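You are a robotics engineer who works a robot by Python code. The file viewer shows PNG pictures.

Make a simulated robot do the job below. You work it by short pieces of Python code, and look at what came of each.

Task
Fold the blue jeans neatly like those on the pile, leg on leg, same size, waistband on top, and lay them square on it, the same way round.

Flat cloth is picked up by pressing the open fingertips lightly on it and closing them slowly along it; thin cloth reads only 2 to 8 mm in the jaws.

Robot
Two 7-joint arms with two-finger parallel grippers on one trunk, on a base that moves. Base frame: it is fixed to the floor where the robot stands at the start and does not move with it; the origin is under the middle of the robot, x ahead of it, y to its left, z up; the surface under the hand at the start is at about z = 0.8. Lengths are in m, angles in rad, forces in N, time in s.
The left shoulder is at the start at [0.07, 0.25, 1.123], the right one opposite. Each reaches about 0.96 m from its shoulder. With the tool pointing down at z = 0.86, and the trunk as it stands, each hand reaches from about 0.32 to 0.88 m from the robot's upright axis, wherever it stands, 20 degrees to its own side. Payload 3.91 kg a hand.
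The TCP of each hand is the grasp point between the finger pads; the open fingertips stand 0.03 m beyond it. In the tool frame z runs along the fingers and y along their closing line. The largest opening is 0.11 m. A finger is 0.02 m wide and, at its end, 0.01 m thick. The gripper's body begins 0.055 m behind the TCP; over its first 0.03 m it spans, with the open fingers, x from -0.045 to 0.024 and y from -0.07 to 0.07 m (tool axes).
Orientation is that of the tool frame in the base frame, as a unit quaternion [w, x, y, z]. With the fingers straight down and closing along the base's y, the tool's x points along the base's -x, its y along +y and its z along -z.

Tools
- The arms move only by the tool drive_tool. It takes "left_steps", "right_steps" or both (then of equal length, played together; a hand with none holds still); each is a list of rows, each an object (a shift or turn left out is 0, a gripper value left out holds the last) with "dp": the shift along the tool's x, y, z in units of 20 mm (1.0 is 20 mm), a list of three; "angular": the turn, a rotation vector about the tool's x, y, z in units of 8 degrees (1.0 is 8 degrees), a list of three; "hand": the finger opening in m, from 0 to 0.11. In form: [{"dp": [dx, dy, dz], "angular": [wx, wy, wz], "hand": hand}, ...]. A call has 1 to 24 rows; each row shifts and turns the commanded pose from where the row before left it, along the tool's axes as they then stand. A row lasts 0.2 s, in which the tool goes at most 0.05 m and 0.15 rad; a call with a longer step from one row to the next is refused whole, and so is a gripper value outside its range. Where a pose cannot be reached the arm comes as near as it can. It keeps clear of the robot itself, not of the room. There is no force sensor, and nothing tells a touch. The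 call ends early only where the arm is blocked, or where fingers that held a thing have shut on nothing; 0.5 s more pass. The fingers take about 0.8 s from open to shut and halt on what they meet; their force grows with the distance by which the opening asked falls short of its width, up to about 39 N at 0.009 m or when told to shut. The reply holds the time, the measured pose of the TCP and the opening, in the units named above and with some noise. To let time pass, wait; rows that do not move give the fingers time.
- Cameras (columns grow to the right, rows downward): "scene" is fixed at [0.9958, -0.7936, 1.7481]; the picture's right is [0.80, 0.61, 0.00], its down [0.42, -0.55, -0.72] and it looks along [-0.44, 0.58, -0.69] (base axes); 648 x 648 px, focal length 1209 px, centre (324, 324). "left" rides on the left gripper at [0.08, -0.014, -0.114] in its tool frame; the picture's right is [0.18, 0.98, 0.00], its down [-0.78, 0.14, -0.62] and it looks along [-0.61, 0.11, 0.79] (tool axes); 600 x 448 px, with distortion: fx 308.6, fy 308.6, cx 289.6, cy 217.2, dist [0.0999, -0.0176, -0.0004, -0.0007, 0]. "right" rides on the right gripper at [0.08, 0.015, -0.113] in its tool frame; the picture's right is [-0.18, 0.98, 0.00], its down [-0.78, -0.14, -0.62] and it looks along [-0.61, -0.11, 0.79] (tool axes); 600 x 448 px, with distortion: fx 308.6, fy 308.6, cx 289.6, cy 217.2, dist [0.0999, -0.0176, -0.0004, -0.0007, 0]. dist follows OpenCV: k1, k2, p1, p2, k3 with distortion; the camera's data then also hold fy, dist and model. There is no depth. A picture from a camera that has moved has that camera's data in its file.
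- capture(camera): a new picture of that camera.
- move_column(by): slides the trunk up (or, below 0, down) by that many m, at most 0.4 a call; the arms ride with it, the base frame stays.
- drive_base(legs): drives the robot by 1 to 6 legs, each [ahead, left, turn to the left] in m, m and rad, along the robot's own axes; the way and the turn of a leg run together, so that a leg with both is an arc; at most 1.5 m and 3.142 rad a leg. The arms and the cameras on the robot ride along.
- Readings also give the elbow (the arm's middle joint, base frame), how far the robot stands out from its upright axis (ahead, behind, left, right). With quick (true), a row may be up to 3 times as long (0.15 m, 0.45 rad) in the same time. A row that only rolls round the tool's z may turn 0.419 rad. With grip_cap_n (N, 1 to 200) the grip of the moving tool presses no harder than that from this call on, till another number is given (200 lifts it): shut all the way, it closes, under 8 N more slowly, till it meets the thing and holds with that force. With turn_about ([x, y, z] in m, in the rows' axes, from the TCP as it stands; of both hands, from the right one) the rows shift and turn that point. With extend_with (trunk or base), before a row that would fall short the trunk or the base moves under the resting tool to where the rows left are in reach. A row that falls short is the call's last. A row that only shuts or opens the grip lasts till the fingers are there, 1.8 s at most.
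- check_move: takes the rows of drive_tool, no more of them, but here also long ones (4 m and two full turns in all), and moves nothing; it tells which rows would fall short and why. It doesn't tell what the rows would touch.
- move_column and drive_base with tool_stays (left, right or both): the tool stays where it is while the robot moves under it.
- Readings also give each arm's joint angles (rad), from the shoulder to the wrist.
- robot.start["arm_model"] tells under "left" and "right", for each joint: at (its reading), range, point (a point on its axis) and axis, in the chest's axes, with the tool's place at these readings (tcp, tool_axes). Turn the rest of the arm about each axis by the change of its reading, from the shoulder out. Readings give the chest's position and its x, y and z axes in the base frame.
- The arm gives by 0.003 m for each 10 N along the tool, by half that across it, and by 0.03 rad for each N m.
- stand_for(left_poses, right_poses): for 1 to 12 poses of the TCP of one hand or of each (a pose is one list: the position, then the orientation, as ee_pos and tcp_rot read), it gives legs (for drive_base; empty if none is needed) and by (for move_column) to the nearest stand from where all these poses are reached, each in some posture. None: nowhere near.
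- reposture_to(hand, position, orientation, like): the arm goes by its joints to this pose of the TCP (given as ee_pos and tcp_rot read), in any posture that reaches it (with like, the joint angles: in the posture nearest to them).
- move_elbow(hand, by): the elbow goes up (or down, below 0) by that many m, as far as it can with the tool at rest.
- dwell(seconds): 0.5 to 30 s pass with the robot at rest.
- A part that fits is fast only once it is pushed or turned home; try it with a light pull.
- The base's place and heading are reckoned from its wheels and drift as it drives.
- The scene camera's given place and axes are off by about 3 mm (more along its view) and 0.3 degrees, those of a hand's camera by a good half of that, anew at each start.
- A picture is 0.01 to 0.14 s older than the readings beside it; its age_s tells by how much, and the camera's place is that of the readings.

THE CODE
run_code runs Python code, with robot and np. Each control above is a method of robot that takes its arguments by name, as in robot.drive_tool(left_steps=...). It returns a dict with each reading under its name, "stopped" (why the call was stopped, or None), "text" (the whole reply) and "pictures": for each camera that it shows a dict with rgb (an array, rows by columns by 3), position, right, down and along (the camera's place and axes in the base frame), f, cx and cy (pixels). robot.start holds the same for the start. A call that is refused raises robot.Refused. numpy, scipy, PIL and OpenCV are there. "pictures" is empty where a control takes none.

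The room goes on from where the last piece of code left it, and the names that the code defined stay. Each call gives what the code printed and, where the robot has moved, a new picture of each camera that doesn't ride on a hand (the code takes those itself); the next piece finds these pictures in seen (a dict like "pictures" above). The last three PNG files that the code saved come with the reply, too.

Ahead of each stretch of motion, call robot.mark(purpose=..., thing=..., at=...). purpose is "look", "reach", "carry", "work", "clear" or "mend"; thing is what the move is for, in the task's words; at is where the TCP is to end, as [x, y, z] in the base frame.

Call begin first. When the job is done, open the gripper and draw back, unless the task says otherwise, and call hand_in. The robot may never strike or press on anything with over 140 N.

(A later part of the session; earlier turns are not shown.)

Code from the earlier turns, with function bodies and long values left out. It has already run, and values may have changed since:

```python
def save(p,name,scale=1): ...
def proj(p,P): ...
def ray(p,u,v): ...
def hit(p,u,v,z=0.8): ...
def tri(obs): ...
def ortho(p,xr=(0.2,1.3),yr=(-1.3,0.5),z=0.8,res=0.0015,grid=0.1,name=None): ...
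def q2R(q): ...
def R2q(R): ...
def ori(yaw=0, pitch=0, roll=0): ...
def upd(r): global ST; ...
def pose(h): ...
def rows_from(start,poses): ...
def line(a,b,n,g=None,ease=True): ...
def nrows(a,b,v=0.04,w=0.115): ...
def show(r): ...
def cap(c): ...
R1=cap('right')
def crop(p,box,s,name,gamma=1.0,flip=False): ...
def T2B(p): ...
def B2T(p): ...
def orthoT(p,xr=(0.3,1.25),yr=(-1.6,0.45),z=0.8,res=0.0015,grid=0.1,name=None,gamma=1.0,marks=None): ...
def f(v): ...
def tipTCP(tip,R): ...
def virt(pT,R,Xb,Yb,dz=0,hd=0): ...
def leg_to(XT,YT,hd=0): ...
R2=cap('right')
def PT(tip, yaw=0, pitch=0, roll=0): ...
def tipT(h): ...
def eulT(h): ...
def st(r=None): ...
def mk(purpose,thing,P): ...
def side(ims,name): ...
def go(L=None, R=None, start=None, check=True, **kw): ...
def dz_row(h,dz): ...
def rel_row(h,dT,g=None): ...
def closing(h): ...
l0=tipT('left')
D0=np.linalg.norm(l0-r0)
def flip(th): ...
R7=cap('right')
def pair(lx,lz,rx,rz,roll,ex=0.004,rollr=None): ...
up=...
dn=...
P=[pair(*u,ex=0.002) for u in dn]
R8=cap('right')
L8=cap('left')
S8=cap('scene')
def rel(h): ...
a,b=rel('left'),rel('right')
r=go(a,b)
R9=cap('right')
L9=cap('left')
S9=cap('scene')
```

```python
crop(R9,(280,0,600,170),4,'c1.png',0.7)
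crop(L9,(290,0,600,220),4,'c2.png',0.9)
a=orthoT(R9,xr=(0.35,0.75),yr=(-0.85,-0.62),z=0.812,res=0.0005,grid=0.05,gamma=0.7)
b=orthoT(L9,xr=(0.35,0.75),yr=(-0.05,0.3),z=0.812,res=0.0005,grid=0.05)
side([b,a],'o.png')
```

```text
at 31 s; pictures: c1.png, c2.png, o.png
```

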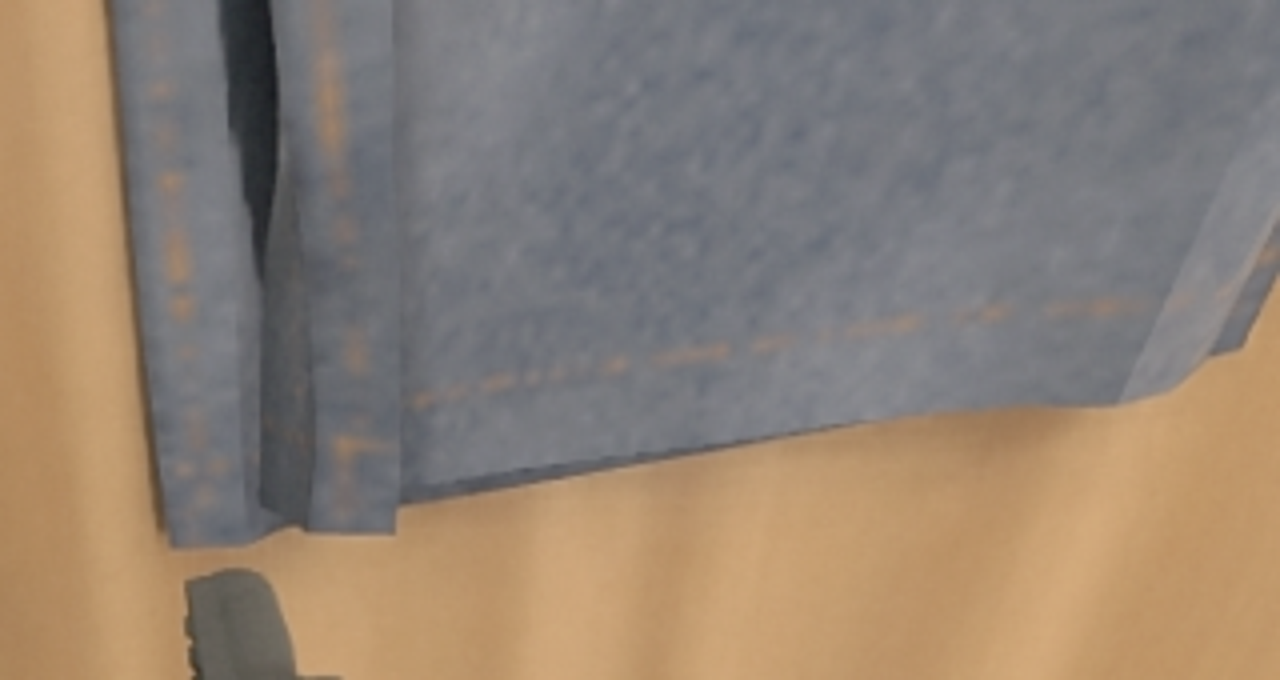

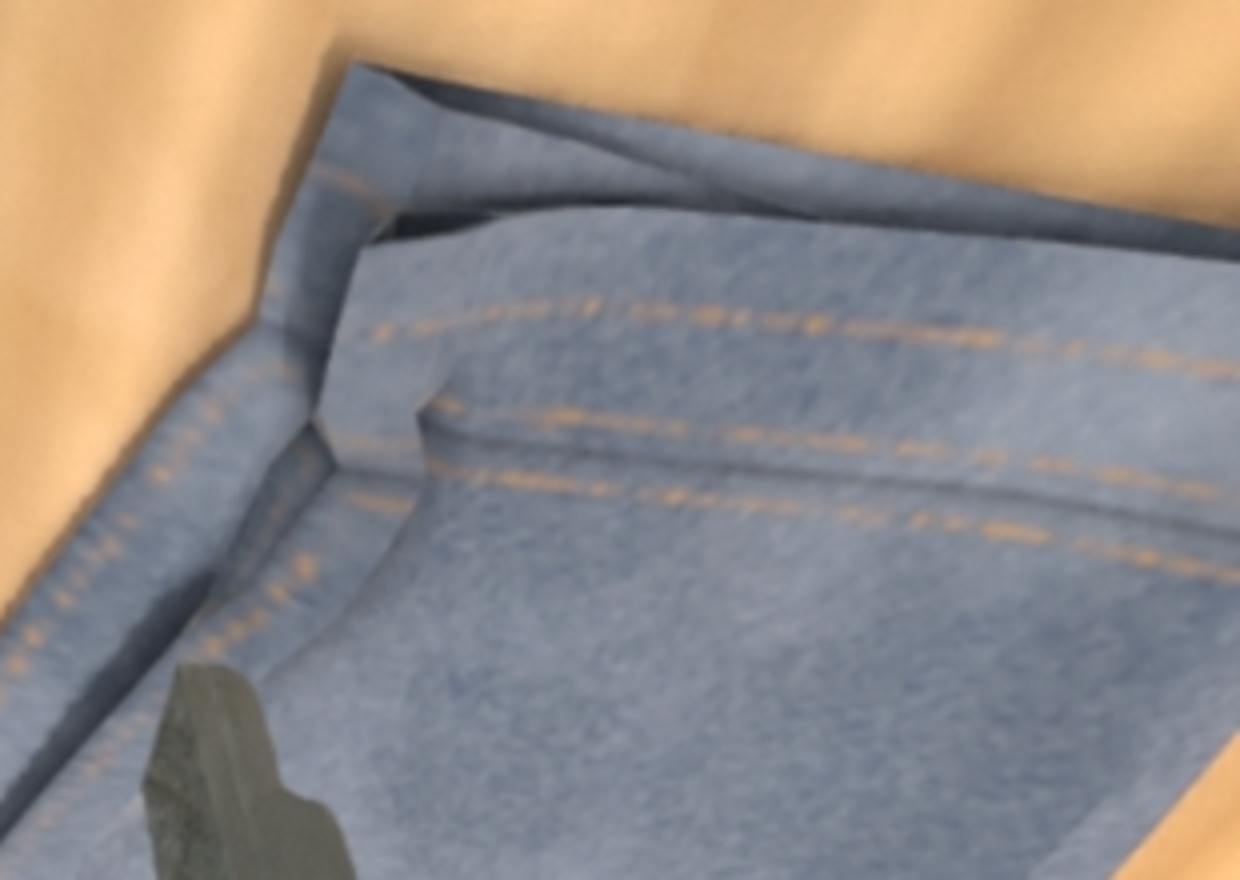

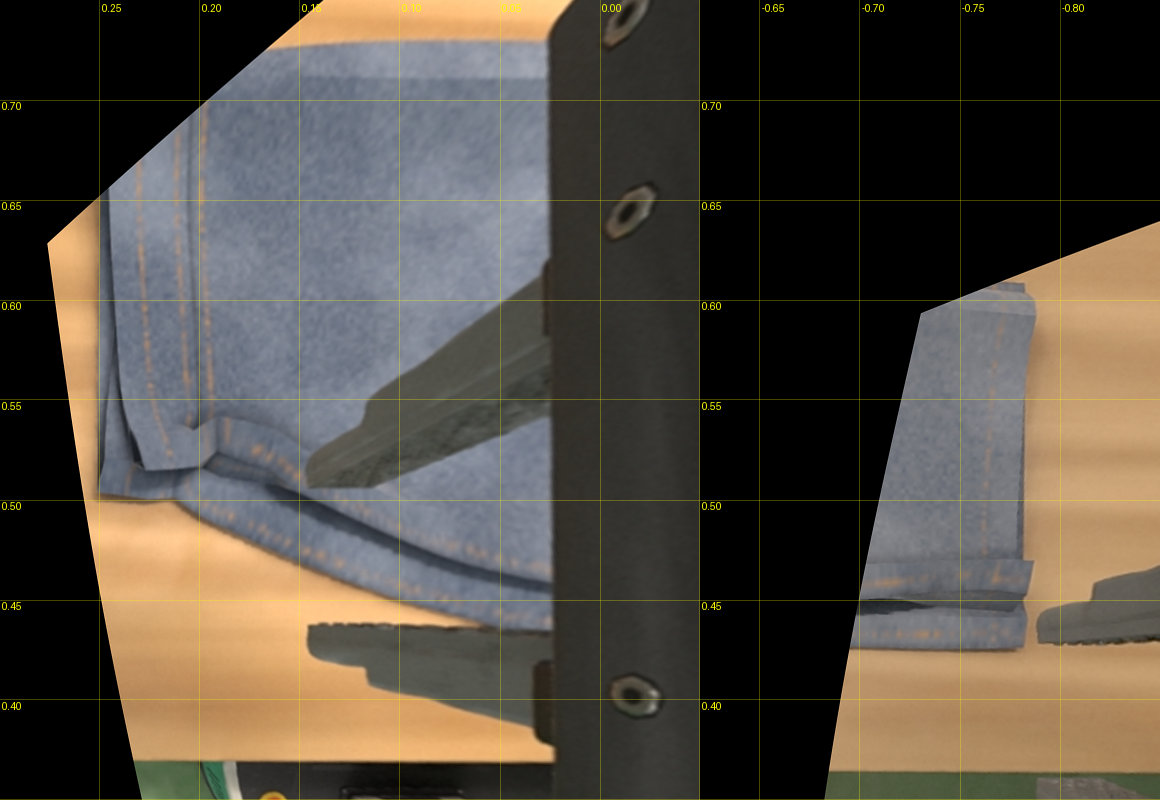

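```python
crop(R7,(530,230,600,340),9,'c1.png',0.5,True)
crop(R2,(20,0,320,155),4,'c2.png',0.55,True)
crop(R1,(175,115,265,185),14,'c3.png',0.5,True)
```

```text
at 31 s; pictures: c1.png, c2.png, c3.png
```

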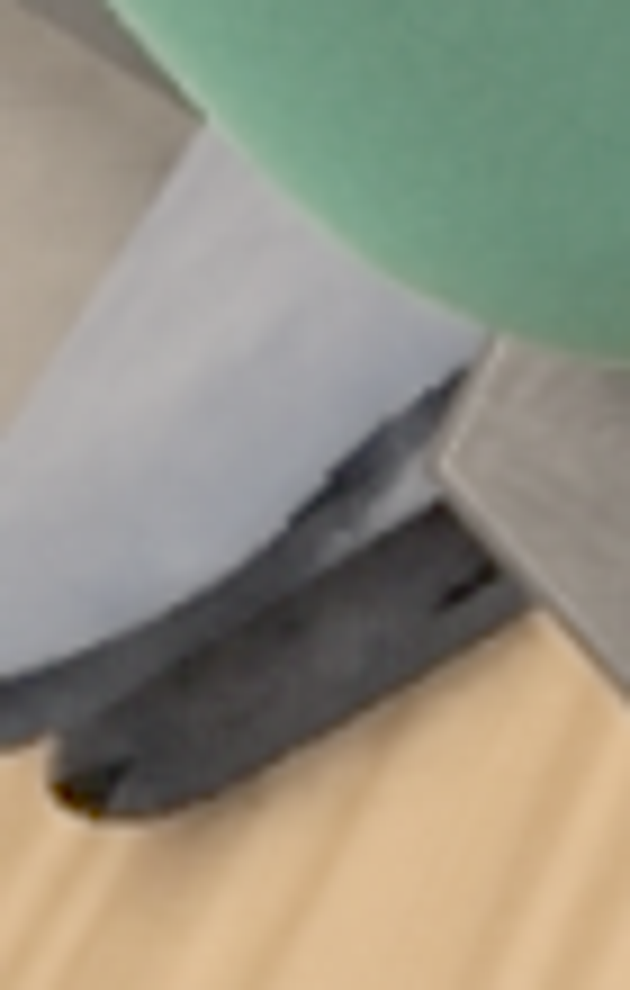

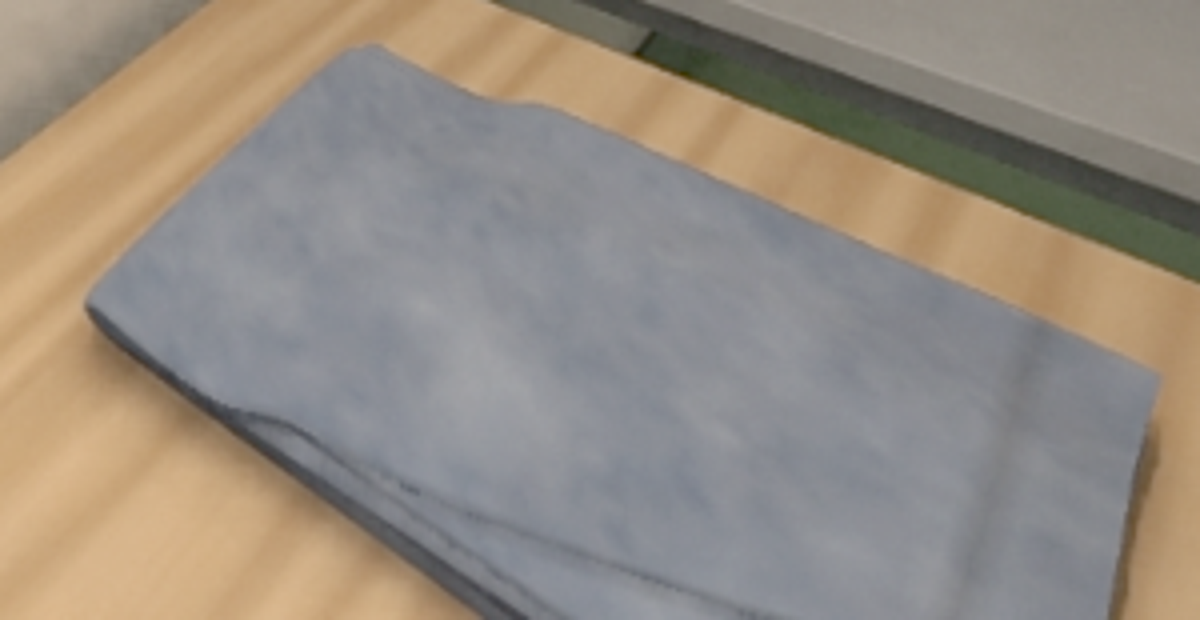

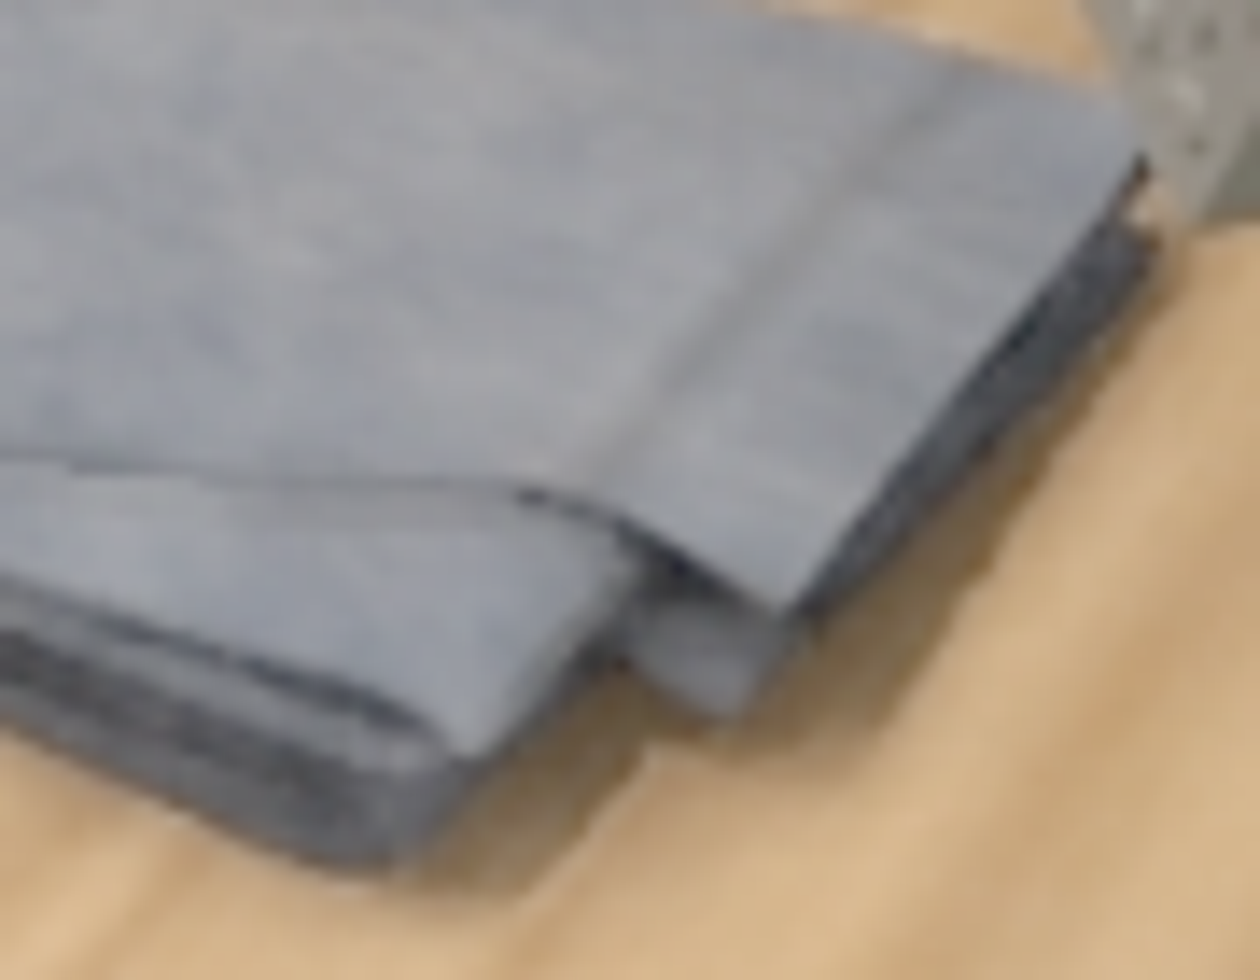

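```python
def chk(L=None,R=None):
    args={}
    for h,ps in(('left',L),('right',R)):
        if ps: args[h+'_steps']=rows_from(pose(h),ps)
    try: print(robot.check_move(**args)['text'])
    except robot.Refused as e: print('refused',e)
def hempath(yaw,ths):
    s=1 if yaw==0 else -1
    return [PT([0.52,-0.507-0.221*np.cos(np.radians(t)),0.808+0.165*np.sin(np.radians(t))+0.018*t/180],yaw,0,s*(5+20*np.sin(np.radians(min(t*2,180)))-45*(t/180)**1.5))+(None,) for t in ths]
for yaw in (0,-179.9):
    s=1 if yaw==0 else -1
    chk(R=[PT([0.47,-0.758,0.88],(yaw-90)/2)+(None,),PT([0.52,-0.758,0.85],yaw,0,5*s)+(None,)]+hempath(yaw,range(0,181,20))+[PT([0.52,-0.2,0.85],yaw,0,-15*s)+(None,)])
def wpath(yaw,ths):
    s=1 if yaw==0 else -1
    return [PT([0.605,-0.145+0.34*np.cos(np.radians(t)),0.808+0.26*np.sin(np.radians(t))+0.04*t/180],yaw,0,-s*(5+20*np.sin(np.radians(min(t*2,180)))-45*(t/180)**1.5))+(None,) for t in ths]
chk(L=[PT([0.605,0.225,0.87],0)+(None,)]+wpath(0,range(0,181,20)))
```

```text
right hand would fall short: row 7, 8, 9, 10, 11, 12, 13 (row 7: joint 4 at its end (1 is at the shoulder); short by 0.063 m and 0.209 rad; another posture of the arm reaches the last pose; with extend_with the robot looks for a place from which the rows are in reach)
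right hand would fall short: row 7, 8, 9, 10, 11, 12, 13 (row 7: joint 4 at its end (1 is at the shoulder); short by 0.063 m and 0.209 rad; another posture of the arm reaches the last pose; with extend_with the robot looks for a place from which the rows are in reach)
left hand would fall short: row 10, 11 (row 10: joint 2, 6 at its end (1 is at the shoulder); short by 0.011 m and 0.017 rad; no clear posture reaches the last pose from here; it does with the base -0.071 m ahead and -0.071 to the left; it does with the tool turned by [-0.524, -0.052, 0.0] rad about the base axes; with extend_with the robot looks for a place from which the rows are in reach)
at 31 s; pictures: scene
```

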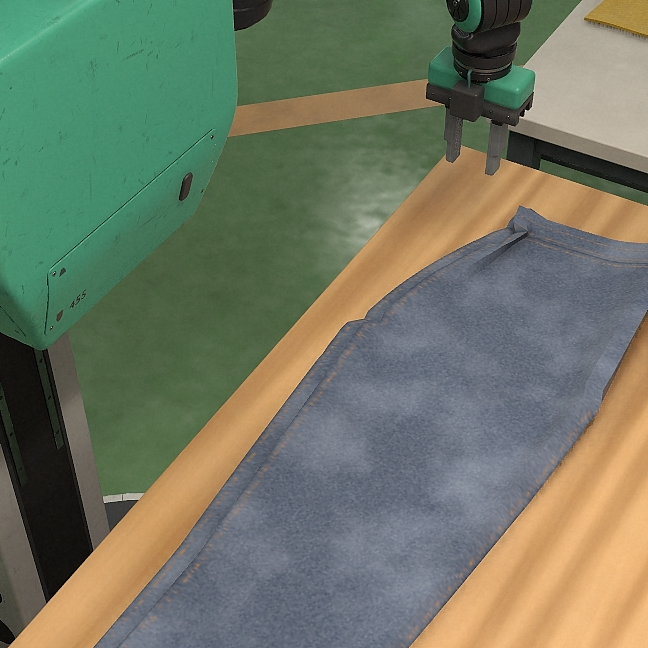

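```python
def shift(ps,dT): return [(p-T2B(dT),R,g) for p,R,g in ps]
for d in ([-0.15,0,0],[-0.2,0,0],[-0.2,-0.05,0],[-0.24,0,0]):
    print(d)
    for yaw in (0,-179.9):
        s=1 if yaw==0 else -1
        chk(R=shift([PT([0.47,-0.758,0.88],(yaw-90)/2)+(None,),PT([0.52,-0.758,0.85],yaw,0,5*s)+(None,)]+hempath(yaw,range(0,181,20))+[PT([0.52,-0.2,0.85],yaw,0,-15*s)+(None,)],d))
    chk(L=shift([PT([0.605,0.225,0.87],0)+(None,)]+wpath(0,range(0,181,20)),d))
```

```text
[-0.15, 0, 0]
every row is in reach
every row is in reach
left hand would fall short: row 10, 11 (row 10: joint 2, 6 at its end (1 is at the shoulder); short by 0.035 m and 0.035 rad; no clear posture reaches the last pose from here; it does with the base 0.071 m ahead and -0.071 to the left; it does with the tool turned by [-0.332, -0.332, -0.244] rad about the base axes; with extend_with the robot looks for a place from which the rows are in reach)
[-0.2, 0, 0]
every row is in reach
every row is in reach
left hand would fall short: row 10, 11 (row 10: joint 2 at its end (1 is at the shoulder); short by 0.06 m and 0.07 rad; no clear posture reaches the last pose from here; it does with the base 0.0 m ahead and -0.2 to the left; with extend_with the robot looks for a place from which the rows are in reach)
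[-0.2, -0.05, 0]
every row is in reach
every row is in reach
left hand would fall short: row 10, 11 (row 10: joint 2 at its end (1 is at the shoulder); short by 0.006 m and 0.0 rad; no clear posture reaches the last pose from here; it does with the base 0.071 m ahead and -0.071 to the left; it does with the tool turned by [-0.332, -0.332, -0.244] rad about the base axes; with extend_with the robot looks for a place from which the rows are in reach)
[-0.24, 0, 0]
every row is in reach
every row is in reach
left hand would fall short: row 10, 11 (row 10: joint 2 at its end (1 is at the shoulder); short by 0.09 m and 0.105 rad; no clear posture reaches the last pose from here; it does with the base 0.141 m ahead and -0.141 to the left; with extend_with the robot looks for a place from which the rows are in reach)
at 31 s; pictures: scene
```

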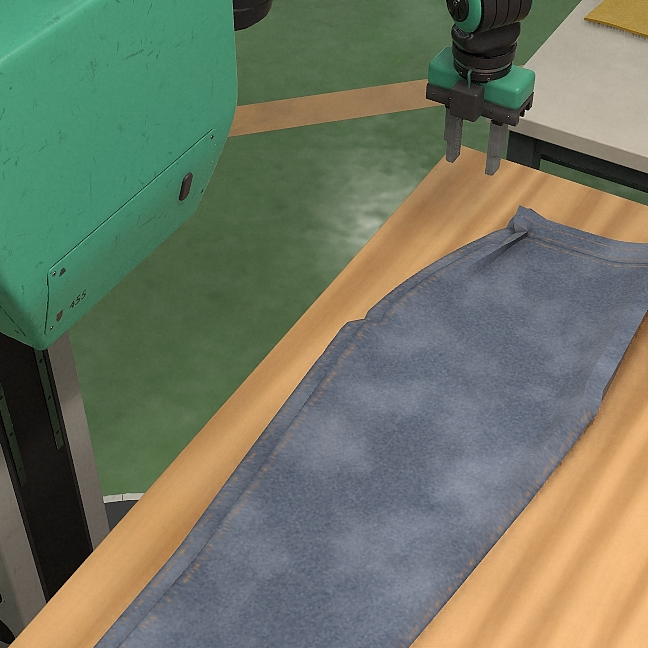

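```python
for d in ([-0.15,-0.06,0],[-0.15,-0.09,0],[-0.17,-0.09,0],[-0.15,-0.12,0]):
    print(d)
    yaw=0;s=1
    chk(R=shift([PT([0.47,-0.758,0.88],(yaw-90)/2)+(None,),PT([0.52,-0.758,0.85],yaw,0,5*s)+(None,)]+hempath(yaw,range(0,181,20))+[PT([0.52,-0.2,0.85],yaw,0,-15*s)+(None,)],d))
    chk(L=shift([PT([0.605,0.225,0.87],0)+(None,)]+wpath(0,range(0,181,20))+[PT([0.605,-0.56,0.87],0,0,15)+(None,)],d))
```

```text
[-0.15, -0.06, 0]
every row is in reach
left hand would fall short: row 11, 12 (row 11: joint 2, 6 at its end (1 is at the shoulder); short by 0.042 m and 0.052 rad; no clear posture reaches the last pose from here; it does with the base 0.1 m ahead and 0.0 to the left; it does with the tool turned by [-0.262, -0.035, 0.0] rad about the base axes; with extend_with the robot looks for a place from which the rows are in reach)
[-0.15, -0.09, 0]
every row is in reach
every row is in reach
[-0.17, -0.09, 0]
every row is in reach
left hand would fall short: row 11, 12 (row 11: the arm would meet the robot's body; short by 0.013 m and 0.017 rad; another posture of the arm reaches the last pose; with extend_with the robot looks for a place from which the rows are in reach)
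[-0.15, -0.12, 0]
every row is in reach
every row is in reach
at 31 s; pictures: scene
```

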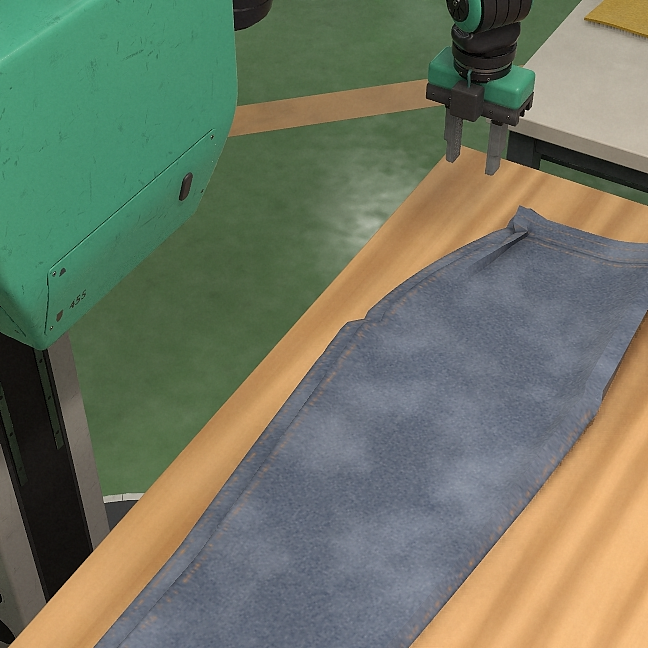

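```python
gR=PT([0.52,-0.762,0.87],0,0,5);gL=PT([0.605,0.228,0.90],0,0,-5)
mk('reach','hems of the blue jeans',gR)
r=upd(robot.drive_base(legs=[[-0.15,-0.115,0.0]]));print(B2T(list(r['robot x, y, heading'][:2])+[0]),r['robot x, y, heading'],r['stopped'])
n=max(nrows(pose('left'),gL),nrows(pose('right'),gR));print(n)
r=go(line(pose('left'),gL,n,0.07),line(pose('right'),gR,n,0.07));st(r)
R10=cap('right');L10=cap('left');S10=cap('scene');save(R10,'R.png',2);save(L10,'L.png',2)
a=orthoT(R10,xr=(0.35,0.75),yr=(-0.9,-0.6),z=0.812,res=0.0005,grid=0.05,gamma=0.7)
b=orthoT(L10,xr=(0.35,0.75),yr=(0.02,0.35),z=0.815,res=0.0005,grid=0.05)
side([b,a],'o.png')
```

```text
[ 0.05097101 -0.39328134  0.        ] [0.0955, -0.3849, 0.11] None
14
  left tip [0.6053 0.2285 0.8982] ypr [-0.  -0.1 -5.1] open 0.0699 elbow [0.24 0.24 1.19] q [1.421, 1.323, -1.623, 1.353, 1.667, -1.367, 0.017]
  right tip [ 0.5218 -0.7609  0.87  ] ypr [-0.4 -0.1  4.9] open 0.0701 elbow [ 0.26 -1.02  1.2 ] q [1.573, 1.257, -1.916, 2.032, -1.665, 1.203, -2.361]
  t 37.0 chest z 1.2116
at 37 s; pictures: scene, R.png, L.png, o.png
```

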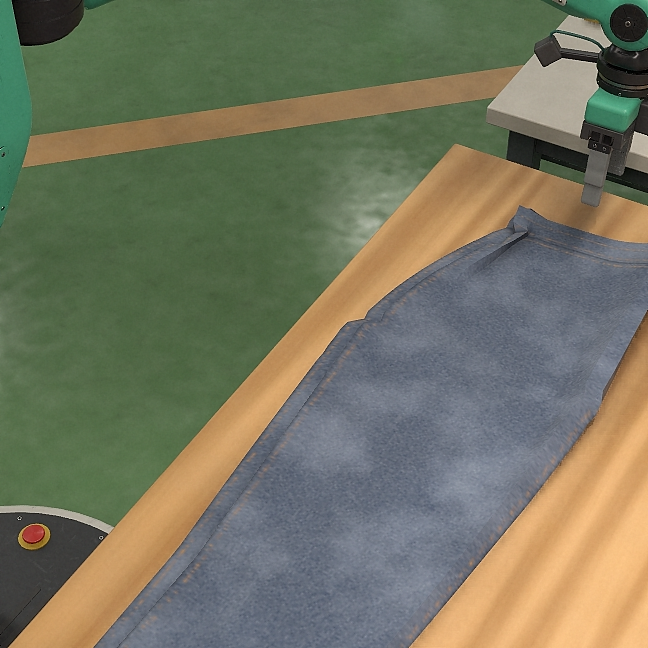

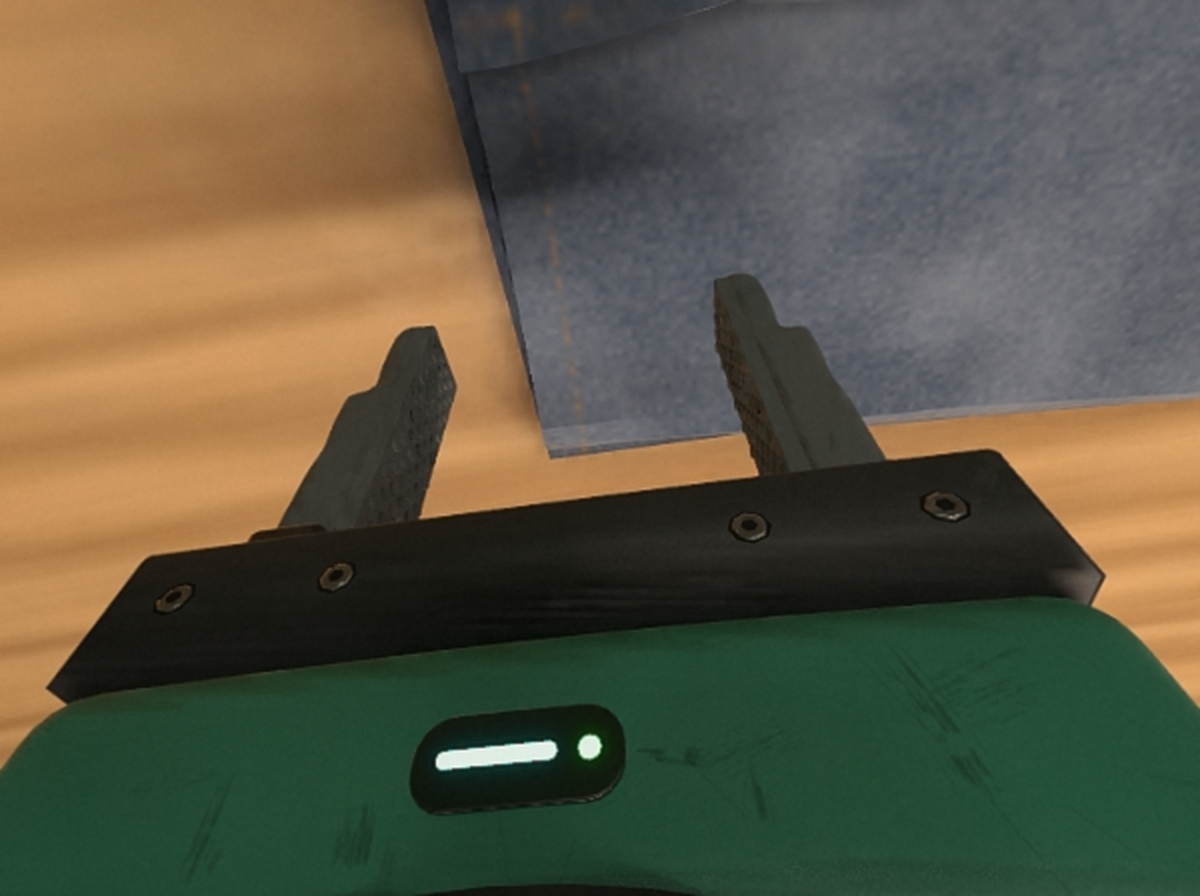

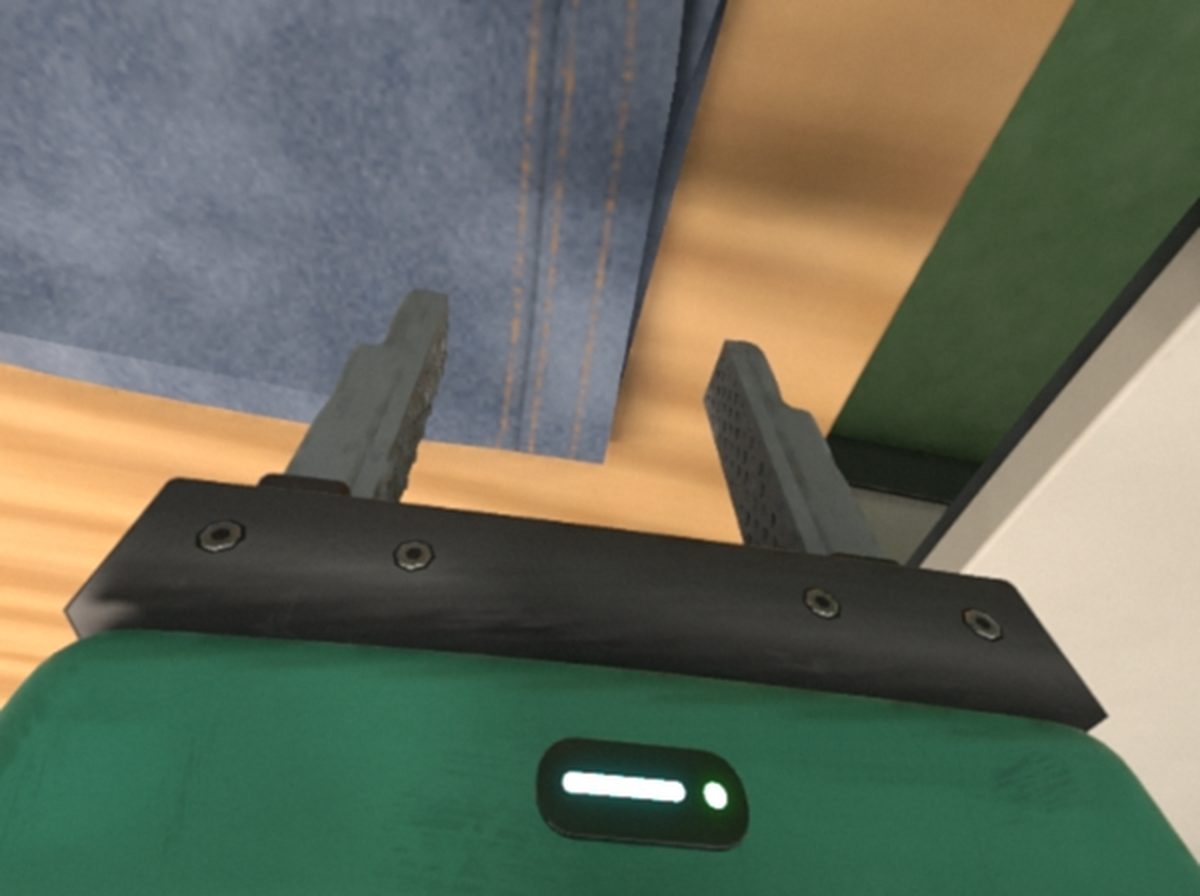

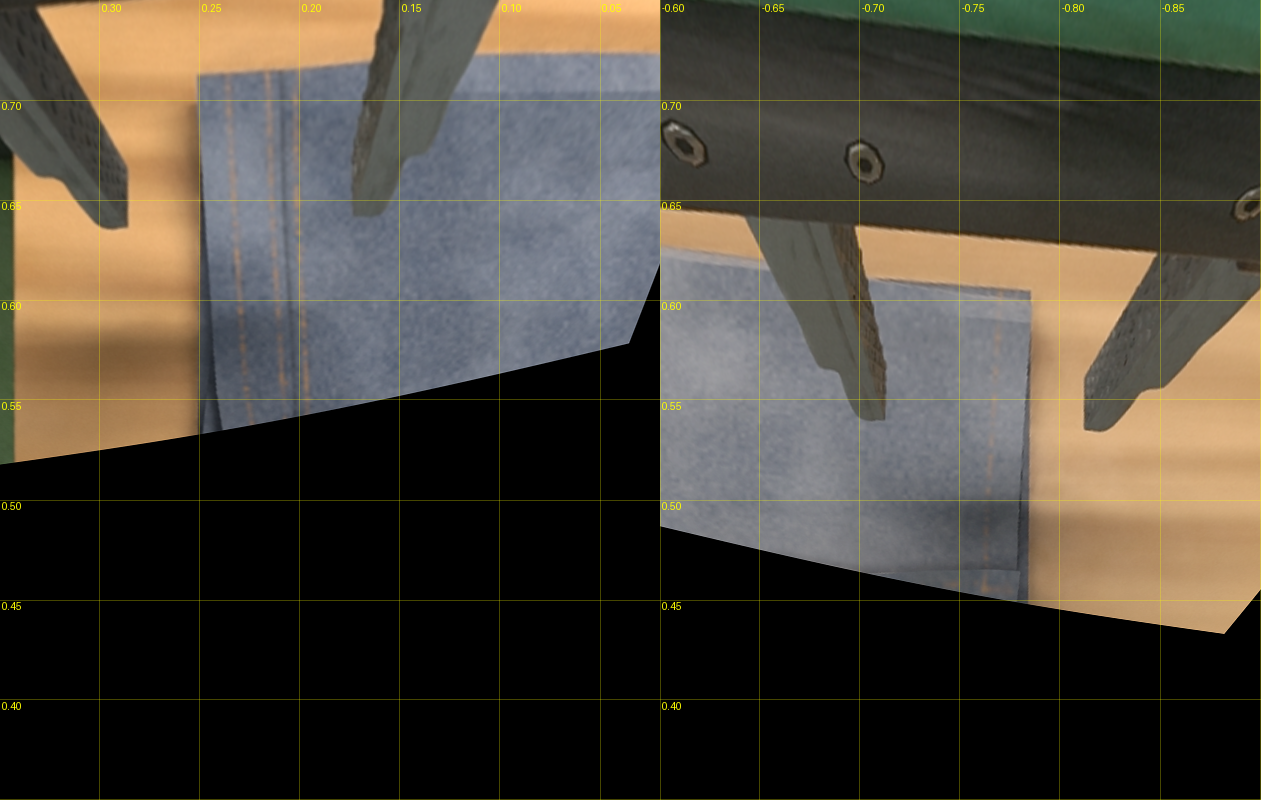

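```python
gR=PT([0.52,-0.762,0.8035],0,0,5)
mk('reach','hems of the blue jeans',gR)
r=go(R=line(pose('right'),gR,5));st(r)
R11=cap('right');save(R11,'R.png',2)
```

```text
left tip [0.6048 0.229  0.8978] ypr [-0.  -0.1 -5.2] open 0.0699 elbow [0.24 0.24 1.19] q [1.424, 1.325, -1.621, 1.354, 1.667, -1.372, 0.017]
  right tip [ 0.5201 -0.7619  0.8055] ypr [-0.  -0.1  4.6] open 0.0702 elbow [ 0.28 -1.01  1.19] q [1.496, 1.203, -1.998, 1.967, -1.742, 1.066, -2.353]
  t 38.5 chest z 1.209
at 38 s; pictures: scene, R.png
```

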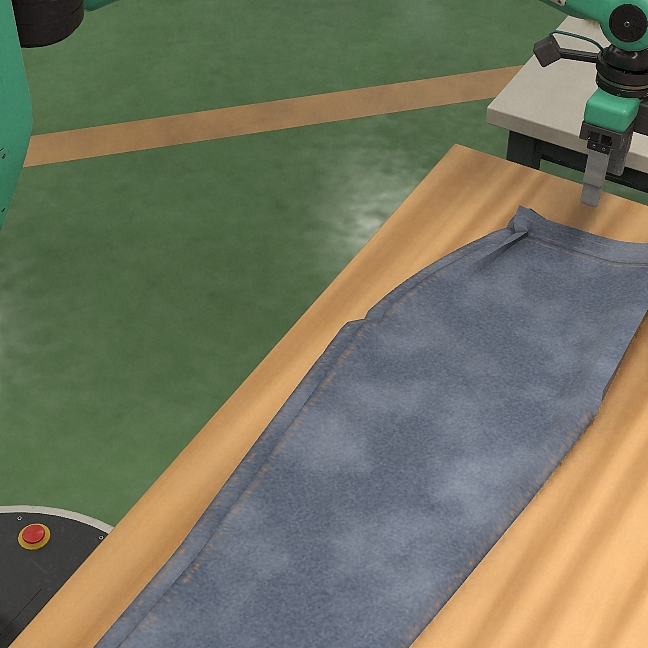

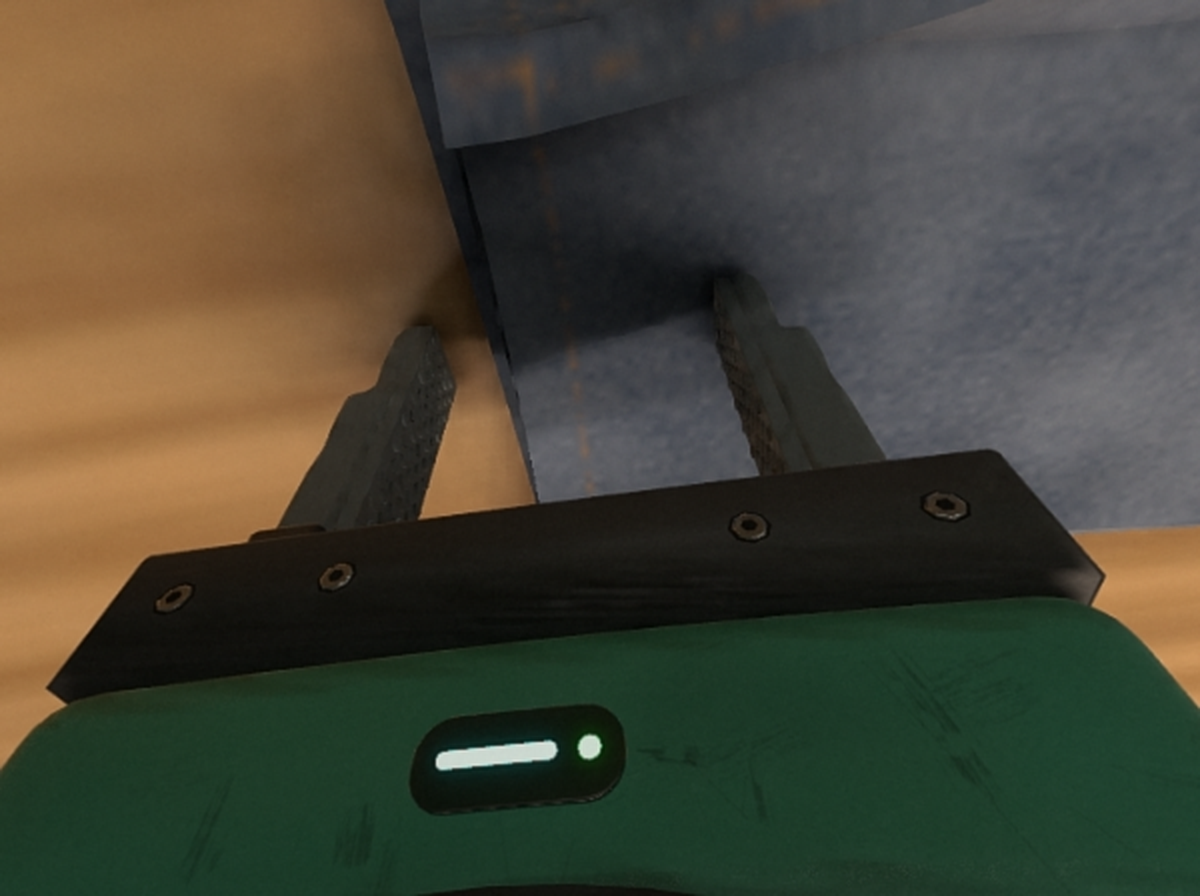

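```python
ops=[0.066,0.058,0.050,0.042,0.034,0.026,0.018,0.0]
rows=[rel_row('right',[0,0.0038,-0.0005 if i<2 else 0],g) for i,g in enumerate(ops)]+[{'hand':0.0}]
r=upd(robot.drive_tool(right_steps=rows,grip_cap_n=22));st(r)
R11=cap('right');save(R11,'R.png',2)
```

```text
left tip [0.6052 0.2288 0.898 ] ypr [-0.  -0.1 -5.1] open 0.0699 elbow [0.24 0.24 1.19] q [1.424, 1.323, -1.621, 1.353, 1.667, -1.372, 0.017]
  right tip [ 0.521  -0.7323  0.806 ] ypr [0.2 0.4 5.1] open 0.0166 elbow [ 0.29 -1.    1.19] q [1.482, 1.157, -1.984, 1.995, -1.766, 1.063, -2.274]
  t 41.0 chest z 1.2092
at 41 s; pictures: scene, R.png
```

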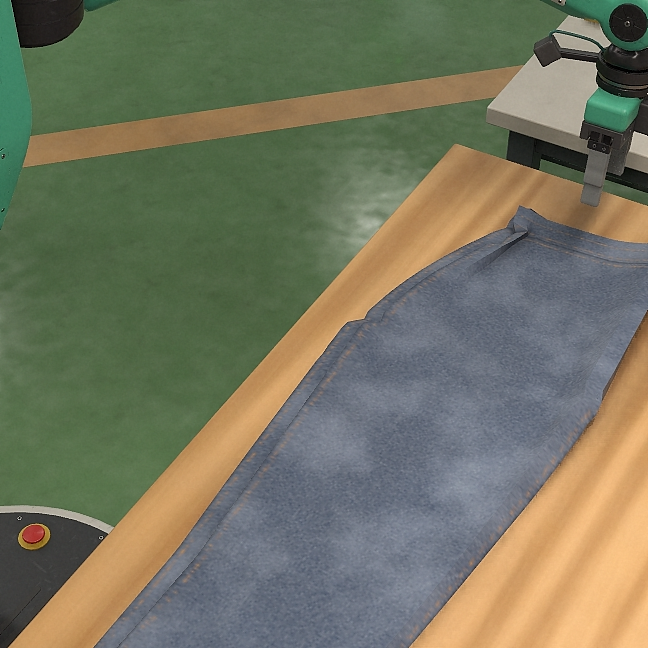

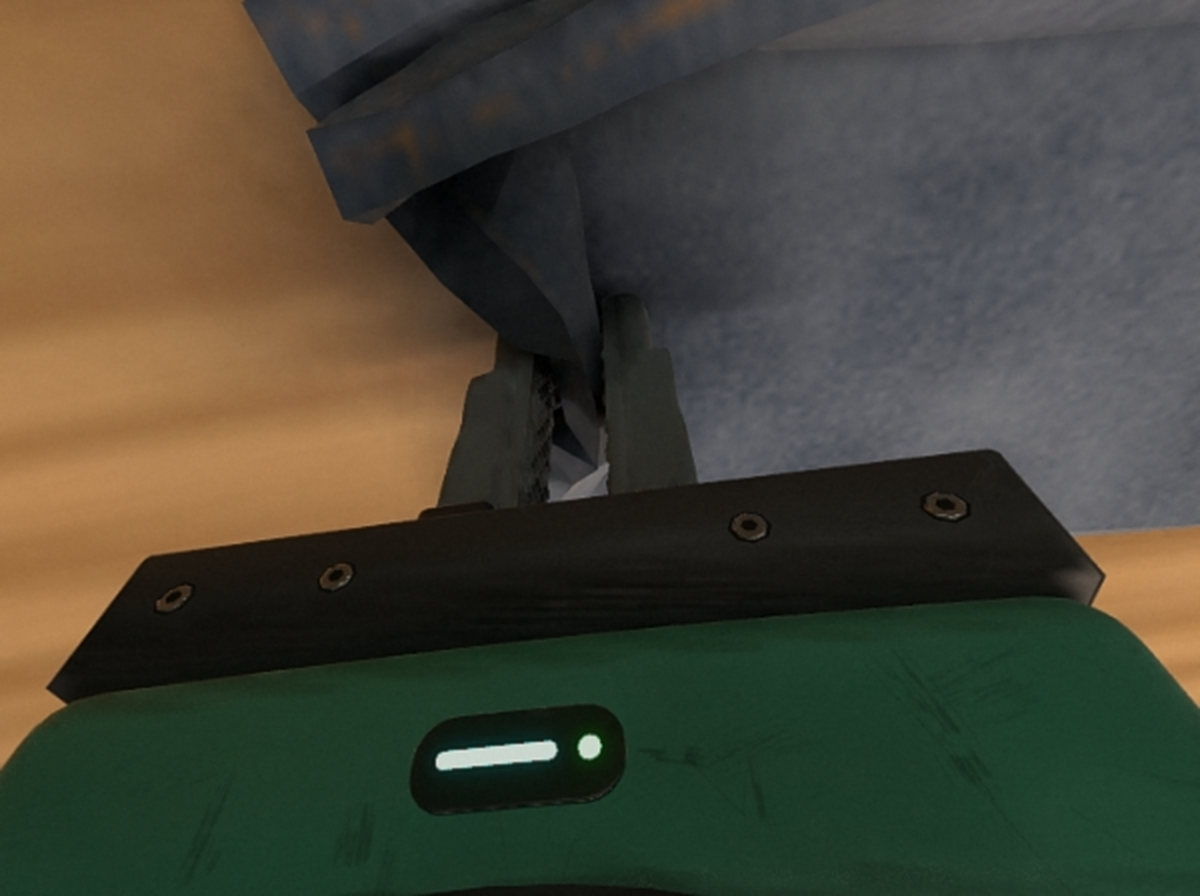

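```python
YF=-0.507;RH=0.222
def hem(t):
    a=np.radians(t)
    roll=5+8*np.sin(np.radians(min(t*2,180)))-42*(t/180)**1.5
    return PT([0.52,YF-RH*np.cos(a),0.806+0.165*np.sin(a)+0.022*t/180],0,0,roll)+(None,)
mk('work','hems of the blue jeans',hem(180))
r=go(R=[hem(t) for t in (5,12,21,31,41,51,60,68)]);st(r)
R12=cap('right');save(R12,'R.png',2)
```

```text
left tip [0.6054 0.228  0.8989] ypr [-0.  -0.1 -5.1] open 0.0699 elbow [0.24 0.24 1.19] q [1.421, 1.325, -1.623, 1.356, 1.665, -1.367, 0.019]
  right tip [ 0.519  -0.5897  0.9639] ypr [-0.1 -0.3  0.9] open 0.0082 elbow [ 0.39 -0.94  1.25] q [1.721, 0.866, -1.826, 2.152, -1.56, 1.386, -1.873]
  t 43.4 chest z 1.2122
at 44 s; pictures: scene, R.png
```

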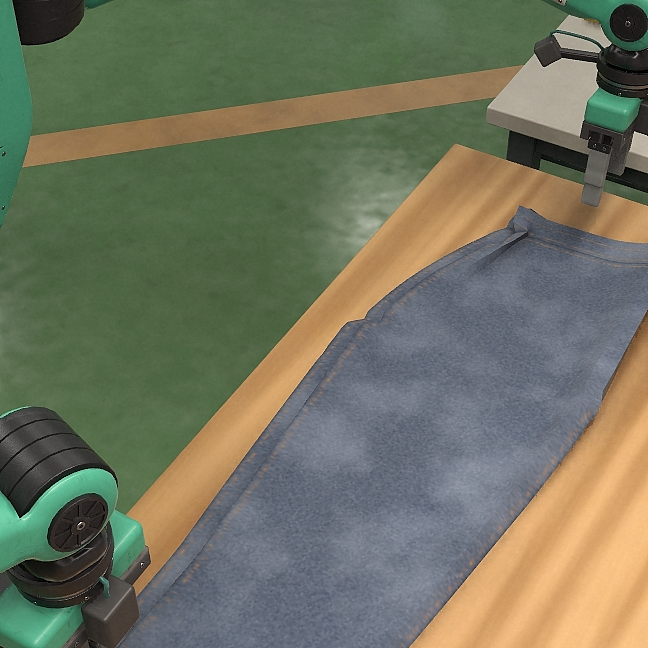

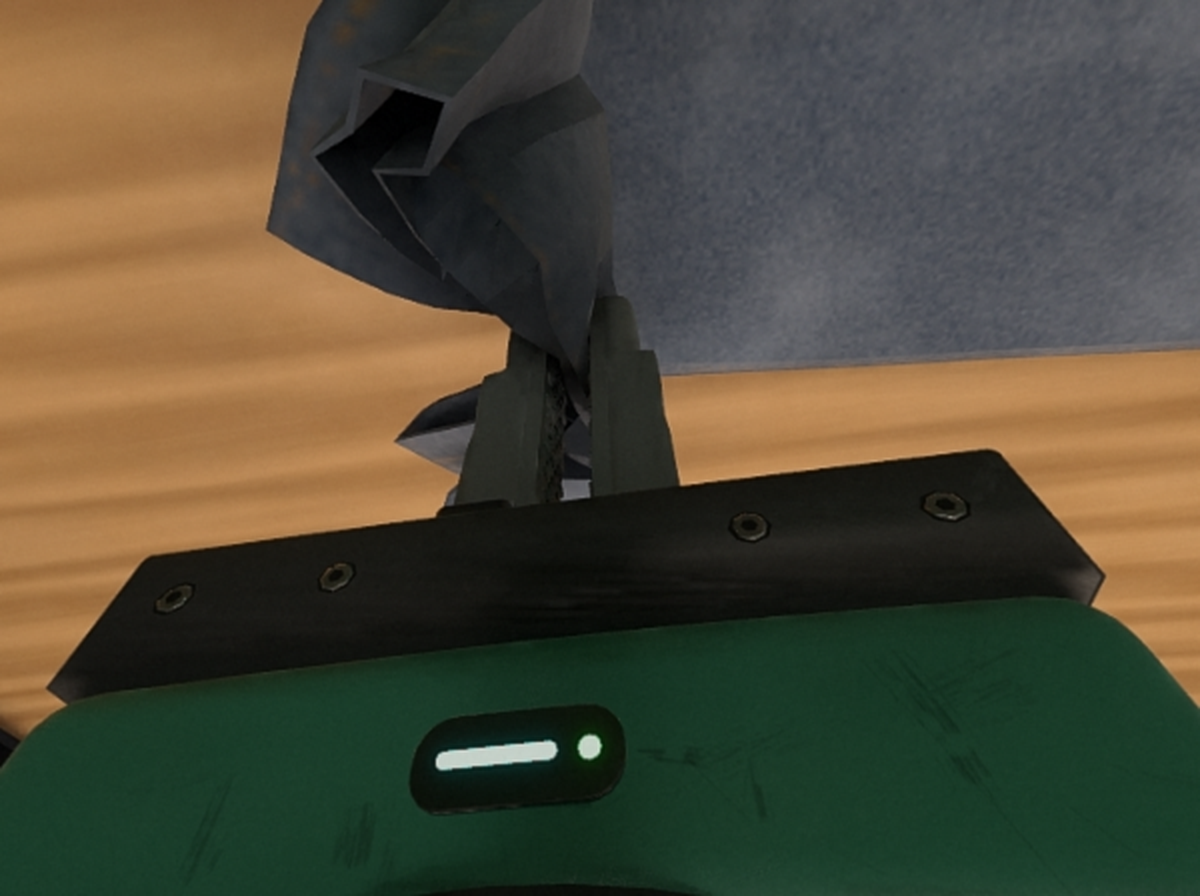

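```python
r=go(R=[hem(t) for t in (75,84,93,102,111,120,129,138,147,156,165,173,178)]);st(r)
R13=cap('right');S13=cap('scene');save(R13,'R.png',2)
orthoT(S13,xr=(0.35,0.8),yr=(-0.6,0.35),z=0.815,res=0.0007,name='oS.png',grid=0.05,gamma=0.8)
```

```text
left tip [0.6054 0.2288 0.8979] ypr [-0.  -0.1 -5.2] open 0.0699 elbow [0.24 0.24 1.2 ] q [1.422, 1.325, -1.623, 1.361, 1.663, -1.367, 0.024]
  right tip [ 0.5185 -0.2852  0.8314] ypr [  0.2  -0.2 -36.4] open 0.0079 elbow [ 0.49 -0.49  1.17] q [1.484, -0.351, -2.056, 1.203, -1.496, 1.749, -1.595]
  t 48.4 chest z 1.2126
at 49 s; pictures: scene, R.png, oS.png
```

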